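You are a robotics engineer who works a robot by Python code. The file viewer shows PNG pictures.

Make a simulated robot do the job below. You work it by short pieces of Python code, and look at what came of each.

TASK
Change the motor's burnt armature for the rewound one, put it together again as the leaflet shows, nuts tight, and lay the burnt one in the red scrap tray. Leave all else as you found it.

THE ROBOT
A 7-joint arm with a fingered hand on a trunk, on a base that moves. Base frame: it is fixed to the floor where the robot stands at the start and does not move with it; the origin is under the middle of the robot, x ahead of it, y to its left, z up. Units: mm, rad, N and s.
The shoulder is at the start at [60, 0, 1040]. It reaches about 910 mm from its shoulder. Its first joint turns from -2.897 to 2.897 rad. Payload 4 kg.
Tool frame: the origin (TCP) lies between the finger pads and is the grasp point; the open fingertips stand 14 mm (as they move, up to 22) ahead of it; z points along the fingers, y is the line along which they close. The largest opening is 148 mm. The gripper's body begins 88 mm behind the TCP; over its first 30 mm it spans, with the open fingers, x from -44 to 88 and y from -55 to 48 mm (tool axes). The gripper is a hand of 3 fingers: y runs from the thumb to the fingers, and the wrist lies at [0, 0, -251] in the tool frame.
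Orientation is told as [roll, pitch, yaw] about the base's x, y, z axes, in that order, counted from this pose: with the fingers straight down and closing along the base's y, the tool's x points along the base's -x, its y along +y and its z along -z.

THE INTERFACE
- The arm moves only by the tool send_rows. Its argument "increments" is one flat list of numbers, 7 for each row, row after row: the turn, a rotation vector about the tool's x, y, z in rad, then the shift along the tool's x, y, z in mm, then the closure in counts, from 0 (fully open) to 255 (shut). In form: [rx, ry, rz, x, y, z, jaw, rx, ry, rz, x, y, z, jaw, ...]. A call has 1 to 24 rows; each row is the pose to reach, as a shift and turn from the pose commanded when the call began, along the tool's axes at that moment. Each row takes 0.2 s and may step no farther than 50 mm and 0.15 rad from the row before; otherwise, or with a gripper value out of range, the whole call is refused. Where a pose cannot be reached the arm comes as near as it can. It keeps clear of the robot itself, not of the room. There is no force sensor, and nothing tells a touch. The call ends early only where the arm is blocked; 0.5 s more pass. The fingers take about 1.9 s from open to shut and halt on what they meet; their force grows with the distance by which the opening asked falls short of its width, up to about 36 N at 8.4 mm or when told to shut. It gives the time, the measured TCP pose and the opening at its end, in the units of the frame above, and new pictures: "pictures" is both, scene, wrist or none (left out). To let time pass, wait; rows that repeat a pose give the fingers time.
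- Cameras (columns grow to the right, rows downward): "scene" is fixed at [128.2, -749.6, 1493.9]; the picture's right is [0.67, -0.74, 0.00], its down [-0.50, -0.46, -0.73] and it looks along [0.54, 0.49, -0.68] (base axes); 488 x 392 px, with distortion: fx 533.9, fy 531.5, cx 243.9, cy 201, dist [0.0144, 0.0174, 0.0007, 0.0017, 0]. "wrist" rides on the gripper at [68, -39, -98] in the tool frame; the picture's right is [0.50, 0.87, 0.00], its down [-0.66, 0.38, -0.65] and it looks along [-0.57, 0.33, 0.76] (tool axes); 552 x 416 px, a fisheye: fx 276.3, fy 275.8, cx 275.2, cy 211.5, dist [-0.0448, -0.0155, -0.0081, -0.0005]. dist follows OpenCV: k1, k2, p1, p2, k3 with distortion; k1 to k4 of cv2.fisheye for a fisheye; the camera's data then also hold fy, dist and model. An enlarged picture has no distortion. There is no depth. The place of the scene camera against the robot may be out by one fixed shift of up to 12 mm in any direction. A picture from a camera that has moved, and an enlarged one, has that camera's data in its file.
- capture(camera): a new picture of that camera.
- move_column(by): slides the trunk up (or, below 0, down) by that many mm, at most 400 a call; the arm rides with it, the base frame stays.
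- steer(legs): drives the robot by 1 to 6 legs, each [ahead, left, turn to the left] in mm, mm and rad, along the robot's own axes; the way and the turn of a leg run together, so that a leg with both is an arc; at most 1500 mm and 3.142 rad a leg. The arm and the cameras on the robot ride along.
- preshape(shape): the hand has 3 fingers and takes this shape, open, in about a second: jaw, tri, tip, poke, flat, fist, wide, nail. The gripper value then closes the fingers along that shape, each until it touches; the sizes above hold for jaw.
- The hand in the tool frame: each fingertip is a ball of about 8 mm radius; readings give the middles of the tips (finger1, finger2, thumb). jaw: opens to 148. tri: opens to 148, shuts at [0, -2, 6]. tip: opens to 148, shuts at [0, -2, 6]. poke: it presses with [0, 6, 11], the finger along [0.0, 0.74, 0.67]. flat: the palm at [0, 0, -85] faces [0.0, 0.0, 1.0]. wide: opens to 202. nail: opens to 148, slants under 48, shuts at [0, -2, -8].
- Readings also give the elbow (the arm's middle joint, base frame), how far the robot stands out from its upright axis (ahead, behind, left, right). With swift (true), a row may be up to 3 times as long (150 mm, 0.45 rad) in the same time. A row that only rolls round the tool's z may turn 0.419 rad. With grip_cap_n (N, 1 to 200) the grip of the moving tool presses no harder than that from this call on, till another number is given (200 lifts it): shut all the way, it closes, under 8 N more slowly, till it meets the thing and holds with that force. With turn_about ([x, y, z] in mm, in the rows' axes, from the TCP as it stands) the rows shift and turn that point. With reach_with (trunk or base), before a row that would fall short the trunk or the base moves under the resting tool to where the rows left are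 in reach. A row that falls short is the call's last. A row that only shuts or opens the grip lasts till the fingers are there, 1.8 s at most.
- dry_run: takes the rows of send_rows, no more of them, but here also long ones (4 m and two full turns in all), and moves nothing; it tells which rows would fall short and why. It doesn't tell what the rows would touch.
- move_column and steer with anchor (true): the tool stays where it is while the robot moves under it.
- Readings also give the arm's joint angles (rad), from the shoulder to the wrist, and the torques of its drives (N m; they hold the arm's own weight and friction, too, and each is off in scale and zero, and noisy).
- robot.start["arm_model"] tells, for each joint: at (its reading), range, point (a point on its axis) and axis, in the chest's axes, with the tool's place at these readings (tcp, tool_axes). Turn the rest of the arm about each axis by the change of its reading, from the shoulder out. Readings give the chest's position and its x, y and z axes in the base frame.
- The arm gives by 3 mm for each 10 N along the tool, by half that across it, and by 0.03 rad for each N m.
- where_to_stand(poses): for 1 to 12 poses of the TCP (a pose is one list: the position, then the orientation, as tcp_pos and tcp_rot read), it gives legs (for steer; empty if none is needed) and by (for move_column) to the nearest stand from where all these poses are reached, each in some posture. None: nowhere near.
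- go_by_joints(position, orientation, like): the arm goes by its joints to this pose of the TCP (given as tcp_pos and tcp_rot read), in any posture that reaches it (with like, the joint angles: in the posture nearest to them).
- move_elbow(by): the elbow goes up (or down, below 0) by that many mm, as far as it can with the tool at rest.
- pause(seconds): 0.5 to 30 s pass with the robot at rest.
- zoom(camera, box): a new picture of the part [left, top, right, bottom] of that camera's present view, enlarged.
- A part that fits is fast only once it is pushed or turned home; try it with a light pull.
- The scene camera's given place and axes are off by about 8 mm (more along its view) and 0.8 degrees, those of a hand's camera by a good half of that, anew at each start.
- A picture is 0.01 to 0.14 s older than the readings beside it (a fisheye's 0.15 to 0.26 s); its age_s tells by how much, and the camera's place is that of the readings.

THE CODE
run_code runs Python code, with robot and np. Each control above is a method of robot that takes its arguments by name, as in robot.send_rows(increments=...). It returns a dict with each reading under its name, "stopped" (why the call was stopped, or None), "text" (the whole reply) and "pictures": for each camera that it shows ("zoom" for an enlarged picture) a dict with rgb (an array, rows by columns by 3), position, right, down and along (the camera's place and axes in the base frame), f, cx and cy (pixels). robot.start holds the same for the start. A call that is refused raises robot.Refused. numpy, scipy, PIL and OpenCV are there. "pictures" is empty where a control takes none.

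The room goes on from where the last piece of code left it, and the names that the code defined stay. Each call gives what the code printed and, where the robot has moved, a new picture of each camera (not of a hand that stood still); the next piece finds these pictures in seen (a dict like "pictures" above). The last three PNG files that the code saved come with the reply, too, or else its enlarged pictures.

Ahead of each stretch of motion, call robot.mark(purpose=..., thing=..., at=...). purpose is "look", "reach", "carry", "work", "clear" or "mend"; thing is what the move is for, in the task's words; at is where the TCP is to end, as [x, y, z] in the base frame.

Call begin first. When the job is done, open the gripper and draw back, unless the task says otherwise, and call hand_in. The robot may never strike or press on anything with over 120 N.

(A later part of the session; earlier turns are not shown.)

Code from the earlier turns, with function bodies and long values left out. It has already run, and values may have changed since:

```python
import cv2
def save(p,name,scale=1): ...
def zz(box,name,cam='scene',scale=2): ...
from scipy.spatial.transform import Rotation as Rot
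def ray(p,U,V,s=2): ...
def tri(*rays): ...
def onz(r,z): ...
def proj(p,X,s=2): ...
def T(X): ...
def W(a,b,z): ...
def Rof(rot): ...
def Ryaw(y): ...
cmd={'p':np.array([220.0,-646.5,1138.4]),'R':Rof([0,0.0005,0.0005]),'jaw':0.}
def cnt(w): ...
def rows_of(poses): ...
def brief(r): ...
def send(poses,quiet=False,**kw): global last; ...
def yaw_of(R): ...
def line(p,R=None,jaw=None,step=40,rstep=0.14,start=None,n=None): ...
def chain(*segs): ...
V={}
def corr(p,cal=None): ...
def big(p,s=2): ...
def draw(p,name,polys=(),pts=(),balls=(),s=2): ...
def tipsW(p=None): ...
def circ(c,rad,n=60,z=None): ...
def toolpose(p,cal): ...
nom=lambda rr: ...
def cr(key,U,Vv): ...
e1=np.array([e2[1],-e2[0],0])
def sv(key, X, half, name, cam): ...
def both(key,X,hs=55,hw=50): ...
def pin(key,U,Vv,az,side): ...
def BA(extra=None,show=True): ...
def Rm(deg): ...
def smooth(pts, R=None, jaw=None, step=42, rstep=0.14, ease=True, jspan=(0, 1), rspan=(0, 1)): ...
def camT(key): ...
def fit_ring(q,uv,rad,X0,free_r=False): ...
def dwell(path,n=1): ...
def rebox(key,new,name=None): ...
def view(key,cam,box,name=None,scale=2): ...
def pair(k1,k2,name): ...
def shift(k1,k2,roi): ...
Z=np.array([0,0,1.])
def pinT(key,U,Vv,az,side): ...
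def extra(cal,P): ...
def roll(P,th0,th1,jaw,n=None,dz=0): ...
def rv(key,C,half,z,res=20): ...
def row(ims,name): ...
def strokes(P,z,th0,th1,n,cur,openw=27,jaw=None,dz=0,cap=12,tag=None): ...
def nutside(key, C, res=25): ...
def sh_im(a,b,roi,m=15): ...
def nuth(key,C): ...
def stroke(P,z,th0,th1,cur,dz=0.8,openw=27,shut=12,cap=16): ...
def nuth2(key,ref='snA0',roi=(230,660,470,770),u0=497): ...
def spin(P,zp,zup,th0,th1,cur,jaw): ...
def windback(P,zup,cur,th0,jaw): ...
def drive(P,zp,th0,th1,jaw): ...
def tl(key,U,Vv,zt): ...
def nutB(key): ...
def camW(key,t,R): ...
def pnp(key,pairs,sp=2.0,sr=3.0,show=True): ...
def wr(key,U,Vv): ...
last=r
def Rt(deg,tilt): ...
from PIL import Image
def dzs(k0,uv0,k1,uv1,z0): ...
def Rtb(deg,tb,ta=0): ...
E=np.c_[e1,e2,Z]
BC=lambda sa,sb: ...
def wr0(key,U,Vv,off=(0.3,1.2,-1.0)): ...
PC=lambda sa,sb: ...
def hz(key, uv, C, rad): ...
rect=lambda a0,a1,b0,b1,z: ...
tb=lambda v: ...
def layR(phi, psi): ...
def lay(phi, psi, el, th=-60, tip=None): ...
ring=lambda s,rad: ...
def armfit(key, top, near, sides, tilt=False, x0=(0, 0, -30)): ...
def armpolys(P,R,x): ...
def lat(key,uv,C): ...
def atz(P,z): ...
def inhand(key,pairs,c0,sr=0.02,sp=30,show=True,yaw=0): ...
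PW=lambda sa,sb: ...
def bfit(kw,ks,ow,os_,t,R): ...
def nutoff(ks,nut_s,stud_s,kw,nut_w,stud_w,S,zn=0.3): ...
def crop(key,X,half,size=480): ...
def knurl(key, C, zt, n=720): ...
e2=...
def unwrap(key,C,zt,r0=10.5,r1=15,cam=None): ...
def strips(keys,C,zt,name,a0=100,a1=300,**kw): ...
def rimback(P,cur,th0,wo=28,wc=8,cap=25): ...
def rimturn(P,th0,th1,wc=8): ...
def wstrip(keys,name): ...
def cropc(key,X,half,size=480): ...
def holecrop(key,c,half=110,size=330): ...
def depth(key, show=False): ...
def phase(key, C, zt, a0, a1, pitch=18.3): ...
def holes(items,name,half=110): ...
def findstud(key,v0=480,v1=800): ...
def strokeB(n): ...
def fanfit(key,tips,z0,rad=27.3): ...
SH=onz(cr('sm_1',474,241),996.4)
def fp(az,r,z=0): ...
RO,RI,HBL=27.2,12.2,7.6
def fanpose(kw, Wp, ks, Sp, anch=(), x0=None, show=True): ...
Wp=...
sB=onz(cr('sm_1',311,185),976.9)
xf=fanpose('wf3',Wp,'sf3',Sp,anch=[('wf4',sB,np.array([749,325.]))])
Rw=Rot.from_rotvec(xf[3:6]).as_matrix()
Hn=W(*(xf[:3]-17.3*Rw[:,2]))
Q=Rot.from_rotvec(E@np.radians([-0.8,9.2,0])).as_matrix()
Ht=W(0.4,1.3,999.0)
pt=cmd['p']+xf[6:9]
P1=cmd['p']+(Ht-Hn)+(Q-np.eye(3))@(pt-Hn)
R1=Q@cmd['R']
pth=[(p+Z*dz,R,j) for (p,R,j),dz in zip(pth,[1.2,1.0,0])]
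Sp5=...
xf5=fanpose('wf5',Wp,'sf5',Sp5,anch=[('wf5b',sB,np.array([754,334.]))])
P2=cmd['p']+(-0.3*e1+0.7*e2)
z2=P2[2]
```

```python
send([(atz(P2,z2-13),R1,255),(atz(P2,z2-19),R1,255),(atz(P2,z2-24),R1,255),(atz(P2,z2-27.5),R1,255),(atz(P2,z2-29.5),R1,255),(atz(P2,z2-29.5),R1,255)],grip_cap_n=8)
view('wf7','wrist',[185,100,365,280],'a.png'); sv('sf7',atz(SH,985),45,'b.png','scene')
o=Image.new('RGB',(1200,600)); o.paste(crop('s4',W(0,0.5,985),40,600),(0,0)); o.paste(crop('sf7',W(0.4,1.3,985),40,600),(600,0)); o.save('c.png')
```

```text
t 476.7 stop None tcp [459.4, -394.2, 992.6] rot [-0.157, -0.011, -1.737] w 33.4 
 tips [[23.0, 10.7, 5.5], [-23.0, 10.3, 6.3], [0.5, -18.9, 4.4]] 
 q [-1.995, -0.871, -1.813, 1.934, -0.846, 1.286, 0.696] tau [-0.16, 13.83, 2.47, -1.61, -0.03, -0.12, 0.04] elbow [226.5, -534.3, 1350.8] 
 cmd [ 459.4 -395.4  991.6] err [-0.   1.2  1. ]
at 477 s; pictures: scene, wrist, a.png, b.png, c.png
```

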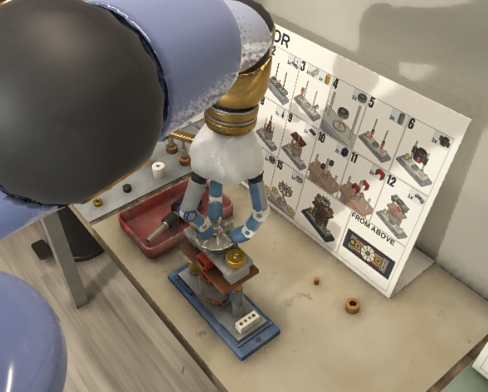

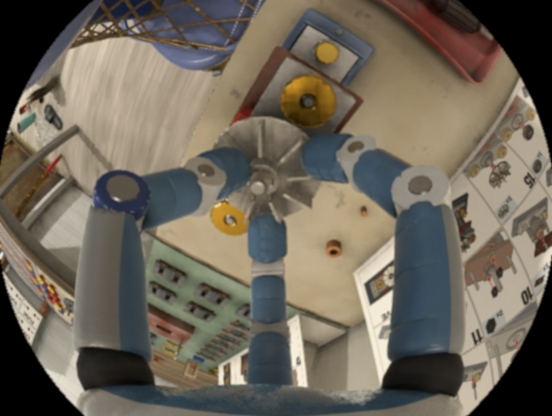

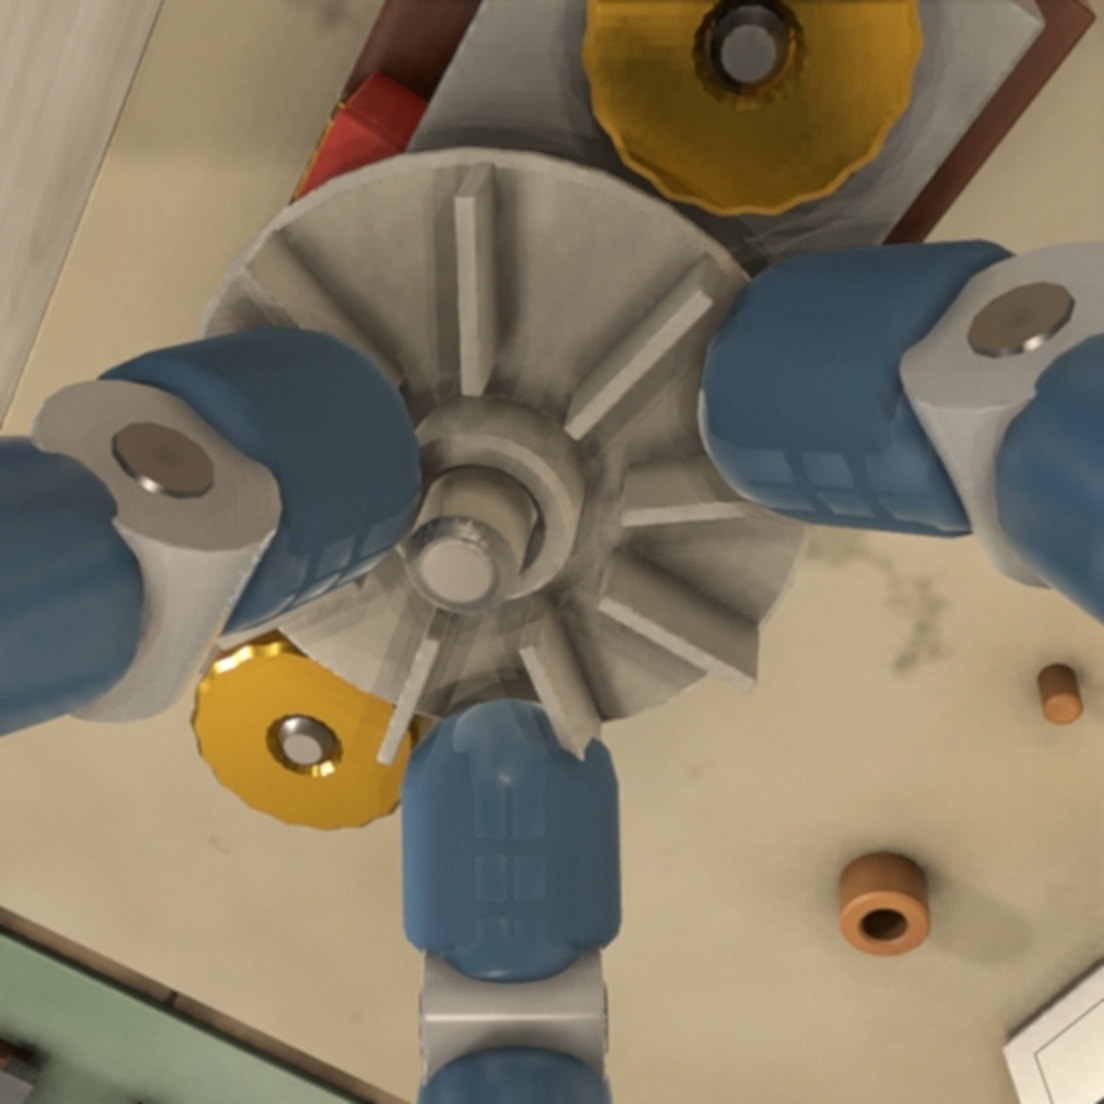

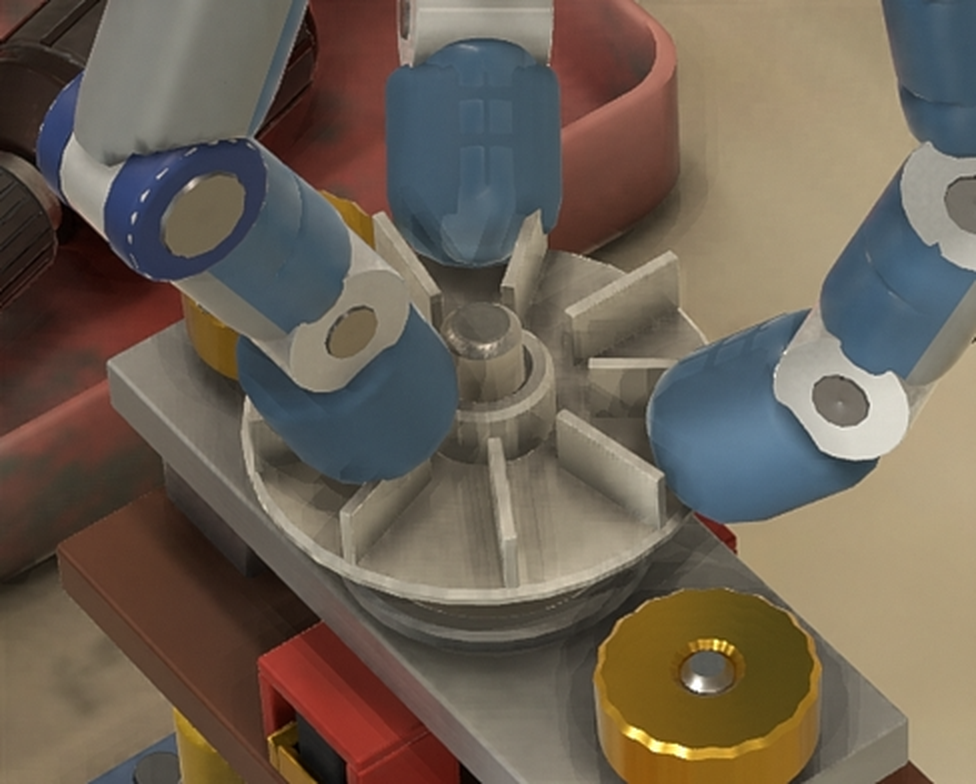

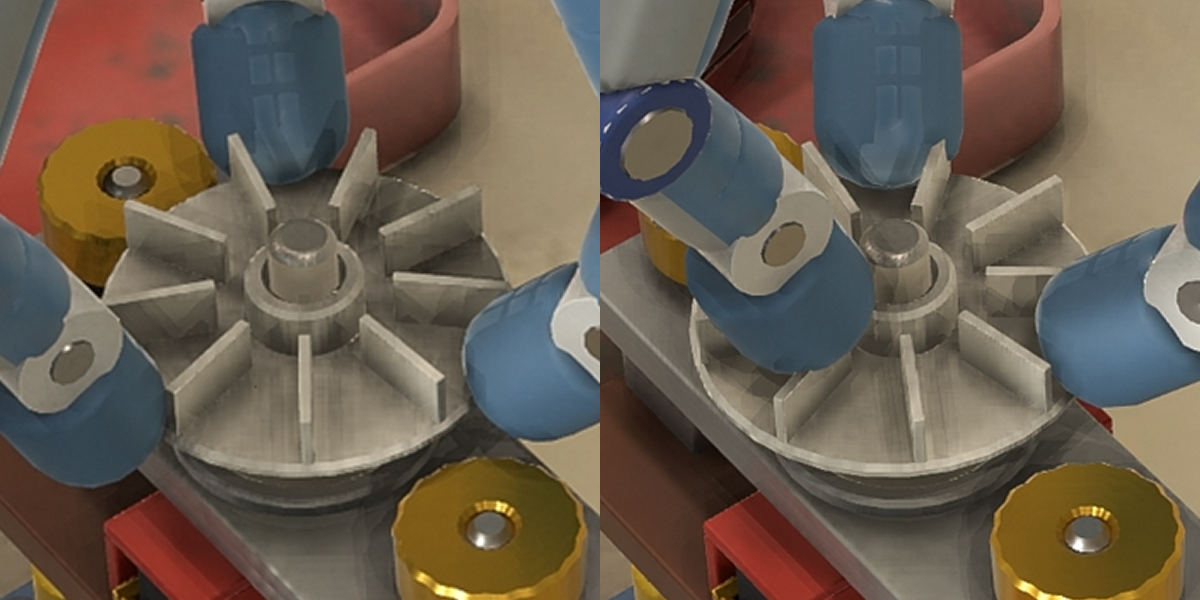

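```python
PE=W(-45,10,1130)
robot.mark(purpose='clear',thing='fan',at=[float(x) for x in PE])
send([(atz(P2,z2-27.5),R1,255),(atz(P2,z2-27.5),R1,cnt(64))],quiet=True); print(last['grip_width'])
assert last['grip_width']>55
send(smooth([atz(P2,1050),PE],Rm(0),0,step=34,rspan=(0.25,0.9),jspan=(0.2,0.9)),grip_cap_n=200)
sv('se1',W(0,0,910),105,'a.png','scene'); sv('we1',W(0,0,950),75,'b.png','wrist')
view('se2','scene',V['pt'].get('box',[120,160,270,280]),'c.png')
```

```text
65.1
t 482.2 stop None tcp [410.3, -376.8, 1129.3] rot [0.004, -0.001, 2.796] w 148.0 
 tips [[70.4, 40.3, 5.8], [-71.0, 41.1, 5.9], [-0.1, -81.9, 5.8]] 
 q [-1.208, -0.192, -1.283, 2.033, -0.202, 1.173, 1.925] tau [-0.98, 1.37, 0.44, -4.52, -0.03, 0.0, 0.0] elbow [97.3, -370.7, 1472.9] 
 cmd [ 410.1 -376.7 1130. ] err [ 0.2 -0.1 -0.7]
at 482 s; pictures: scene, wrist, a.png, b.png, c.png
```

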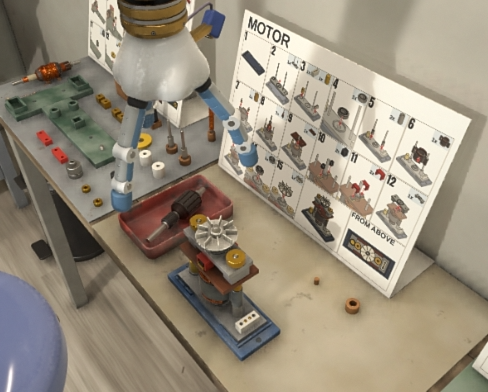

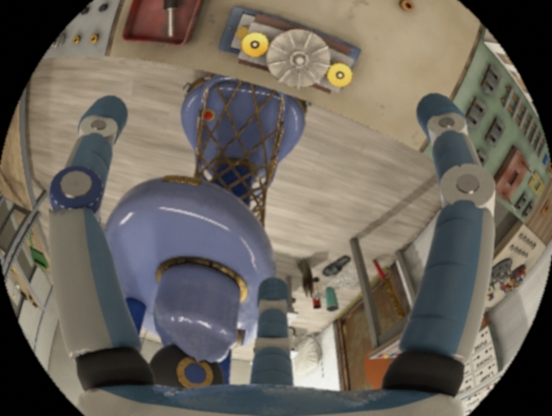

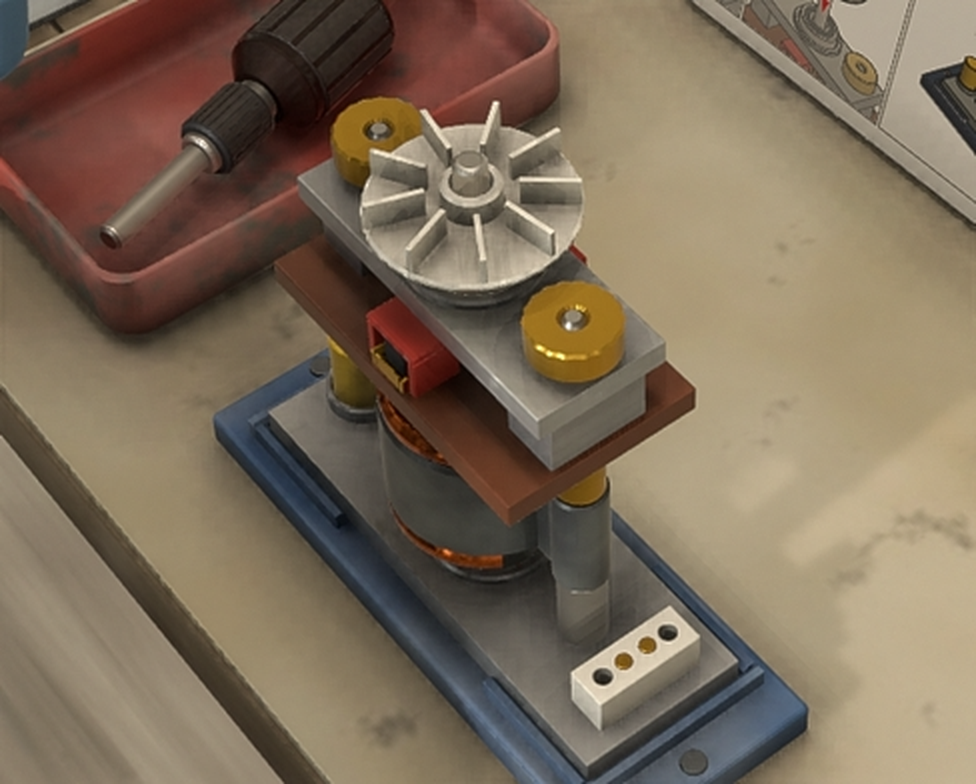

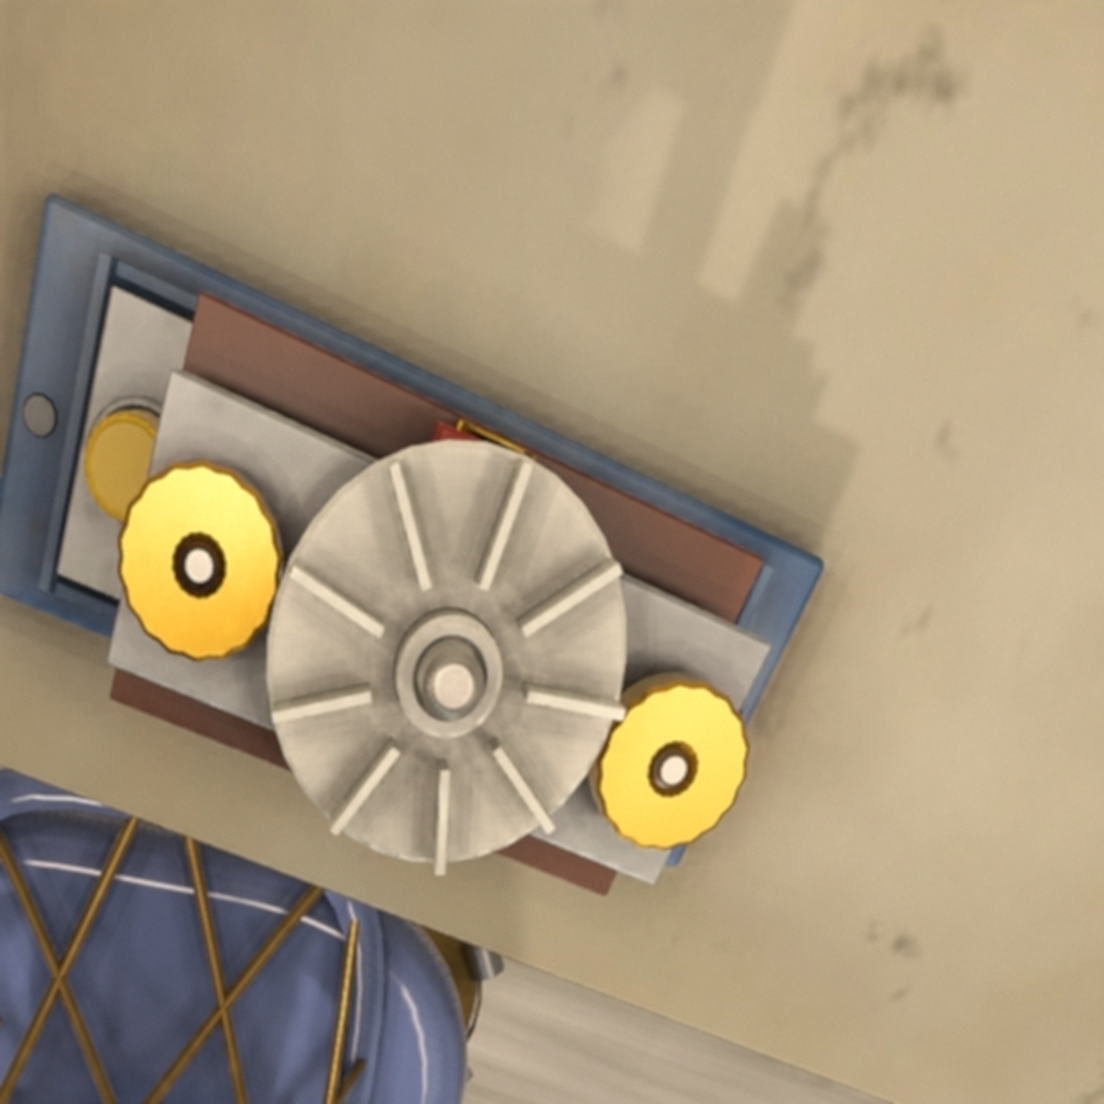

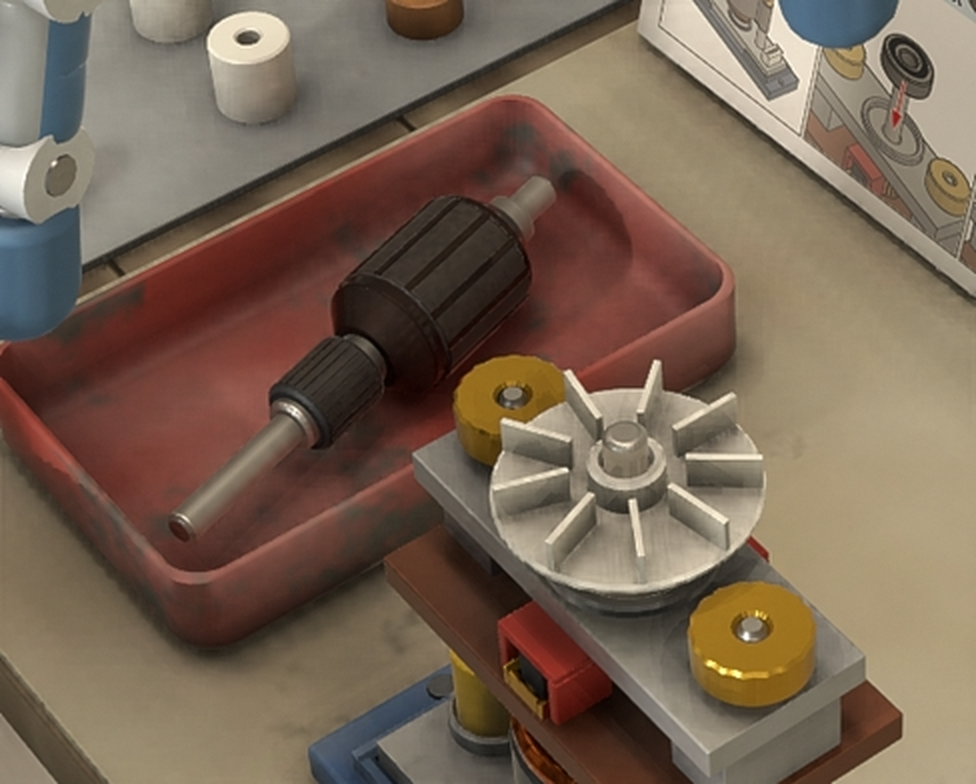

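```python
def same(key,new):
    # the same enlarged view as a stored one
    p=V[key]; q=corr(p); q2=corr(V[new]); H,Wd=p['rgb'].shape[:2]
    pts=np.array([[0,0],[Wd*2,0],[Wd*2,H*2],[0,H*2]],float); X=np.array([onz(ray(q,*u),900) for u in pts])
    M=cv2.getPerspectiveTransform(proj(q2,X).astype(np.float32),pts.astype(np.float32))
    return Image.fromarray(cv2.warpPerspective(np.array(big(V[new])),M,(Wd*2,H*2),flags=cv2.INTER_CUBIC))
def boxof(key):
    full=robot.capture(camera='scene')['pictures']['scene']; p=V[key]; H,Wd=p['rgb'].shape[:2]; out=[]
    for u,v in [(0,0),(Wd,0),(Wd,H),(0,H)]:
        d=np.array(p['along'])+(u-p['cx'])/p['f']*np.array(p['right'])+(v-p['cy'])/p['f']*np.array(p['down'])
        z=d@np.array(full['along']); out.append((full['cx']+full['f']*(d@np.array(full['right']))/z,full['cy']+full['f']*(d@np.array(full['down']))/z))
    out=np.array(out); return [max(0,out[:,0].min()),max(0,out[:,1].min()),min(488,out[:,0].max()),min(392,out[:,1].max())]
for key,name in [('pm','a.png'),('pb','b.png')]:
    view('e'+key,'scene',boxof(key)); o=Image.new('RGB',(1952,784)); o.paste(big(V[key]),(0,0)); o.paste(same(key,'e'+key),(976,0)); o.save(name)
full=robot.capture(camera='scene')['pictures']['scene']
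o=Image.new('RGB',(1952,784)); o.paste(Image.fromarray(robot.start['pictures']['scene']['rgb']).resize((976,784),Image.BICUBIC),(0,0)); o.paste(Image.fromarray(full['rgb']).resize((976,784),Image.BICUBIC),(976,0)); o.save('c.png')
```

```text
at 482 s; pictures: a.png, b.png, c.png
```

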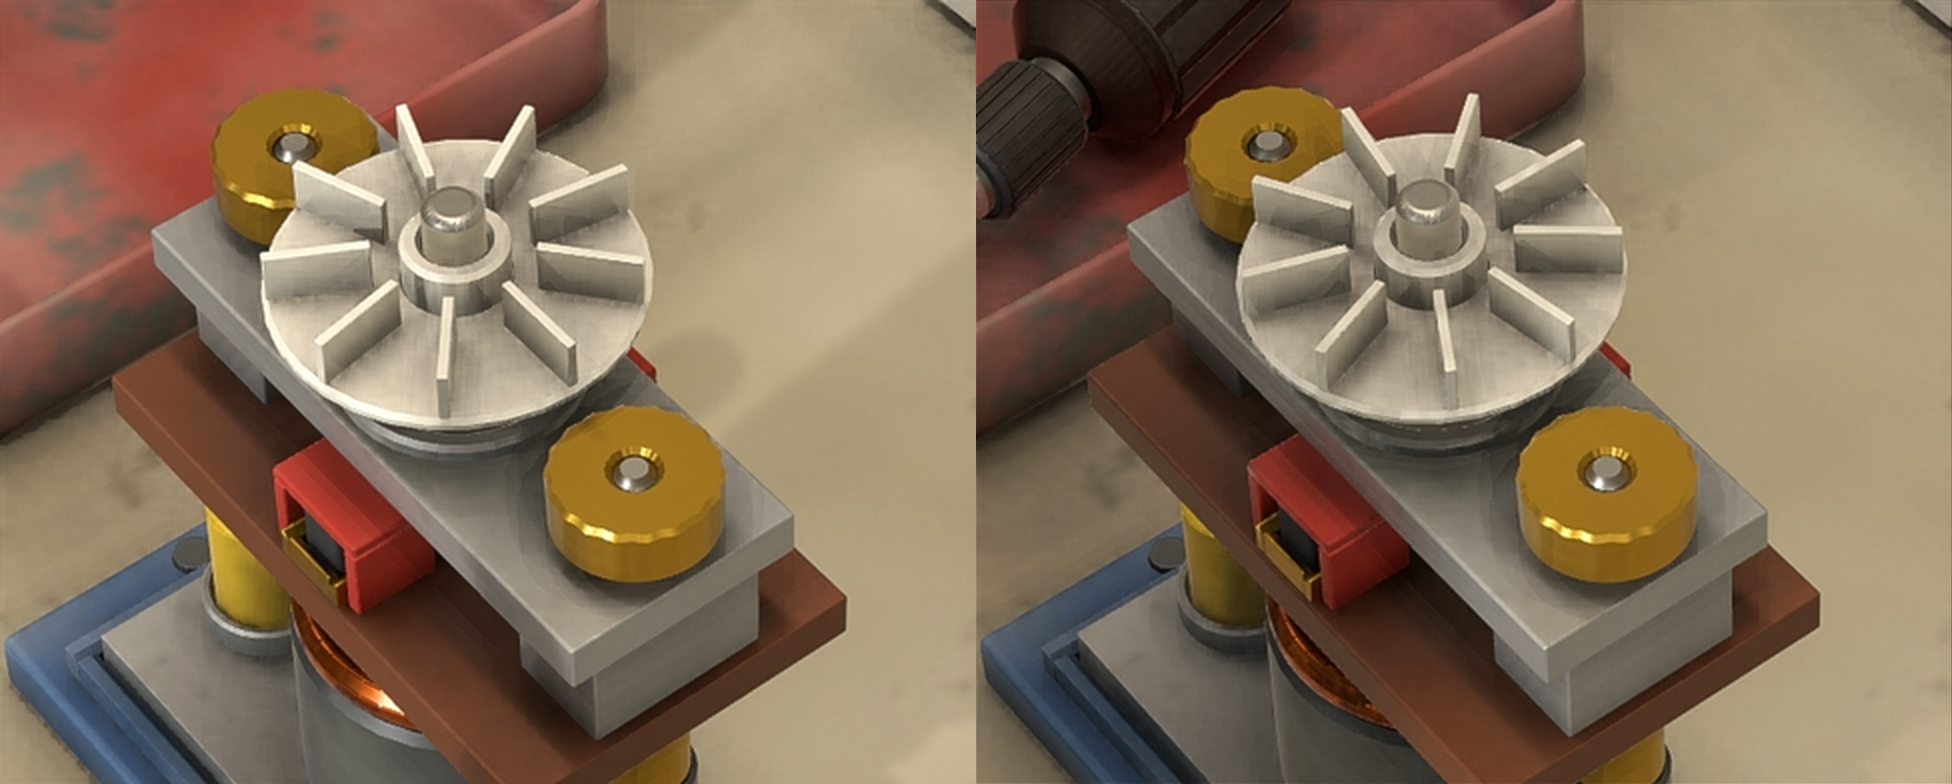

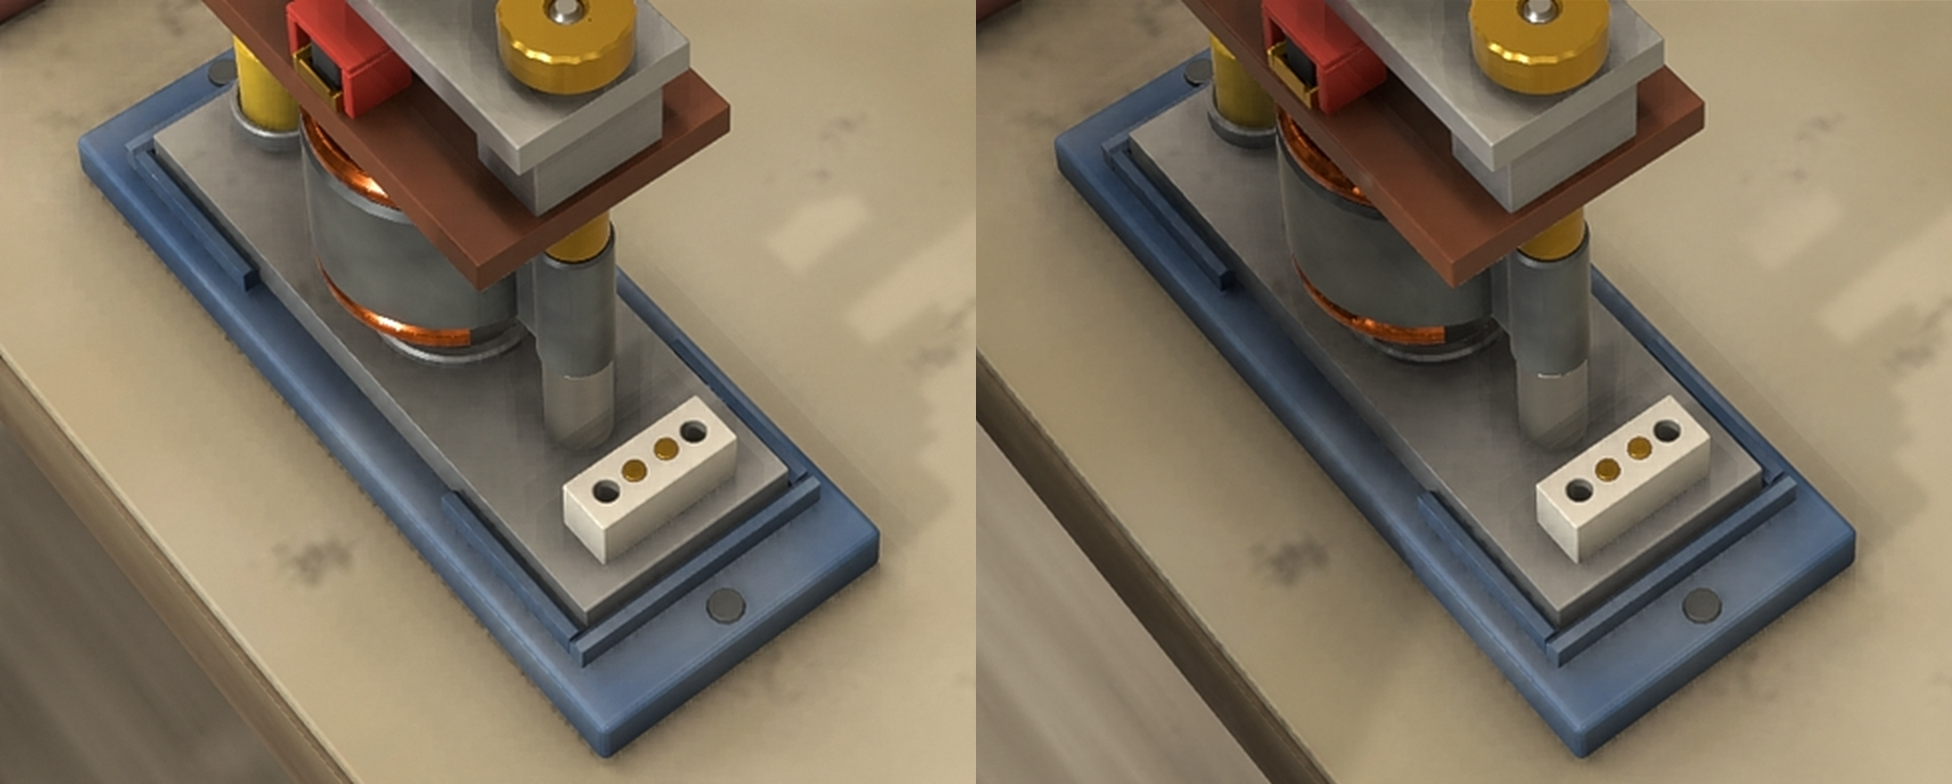

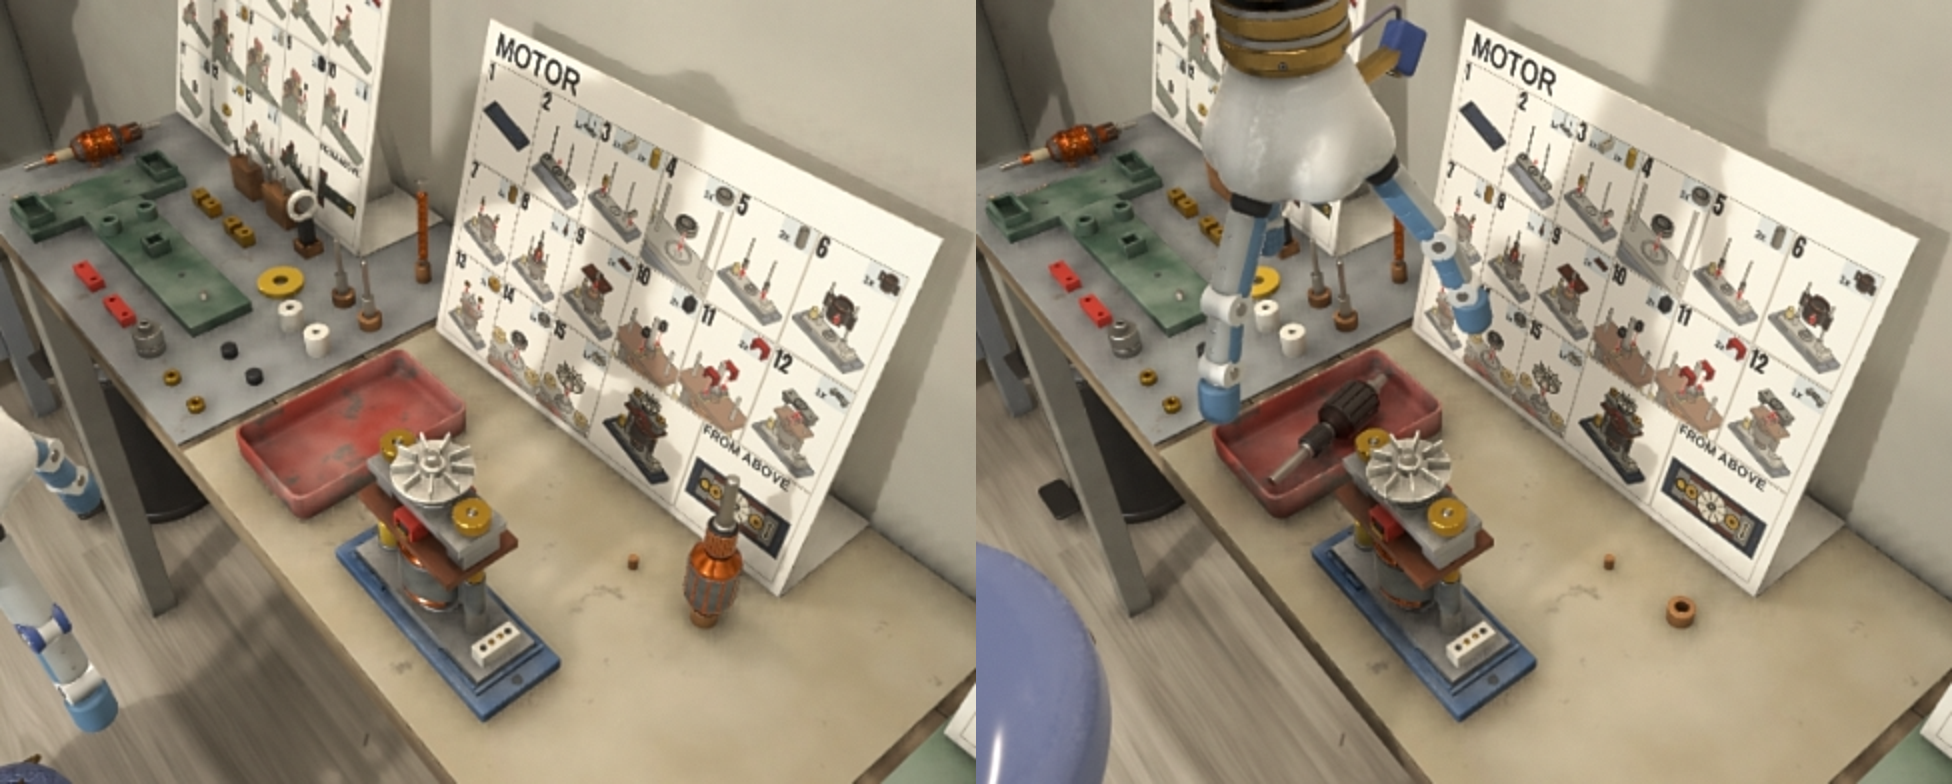

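Request:
hand_in()

```text
Handed in.
```

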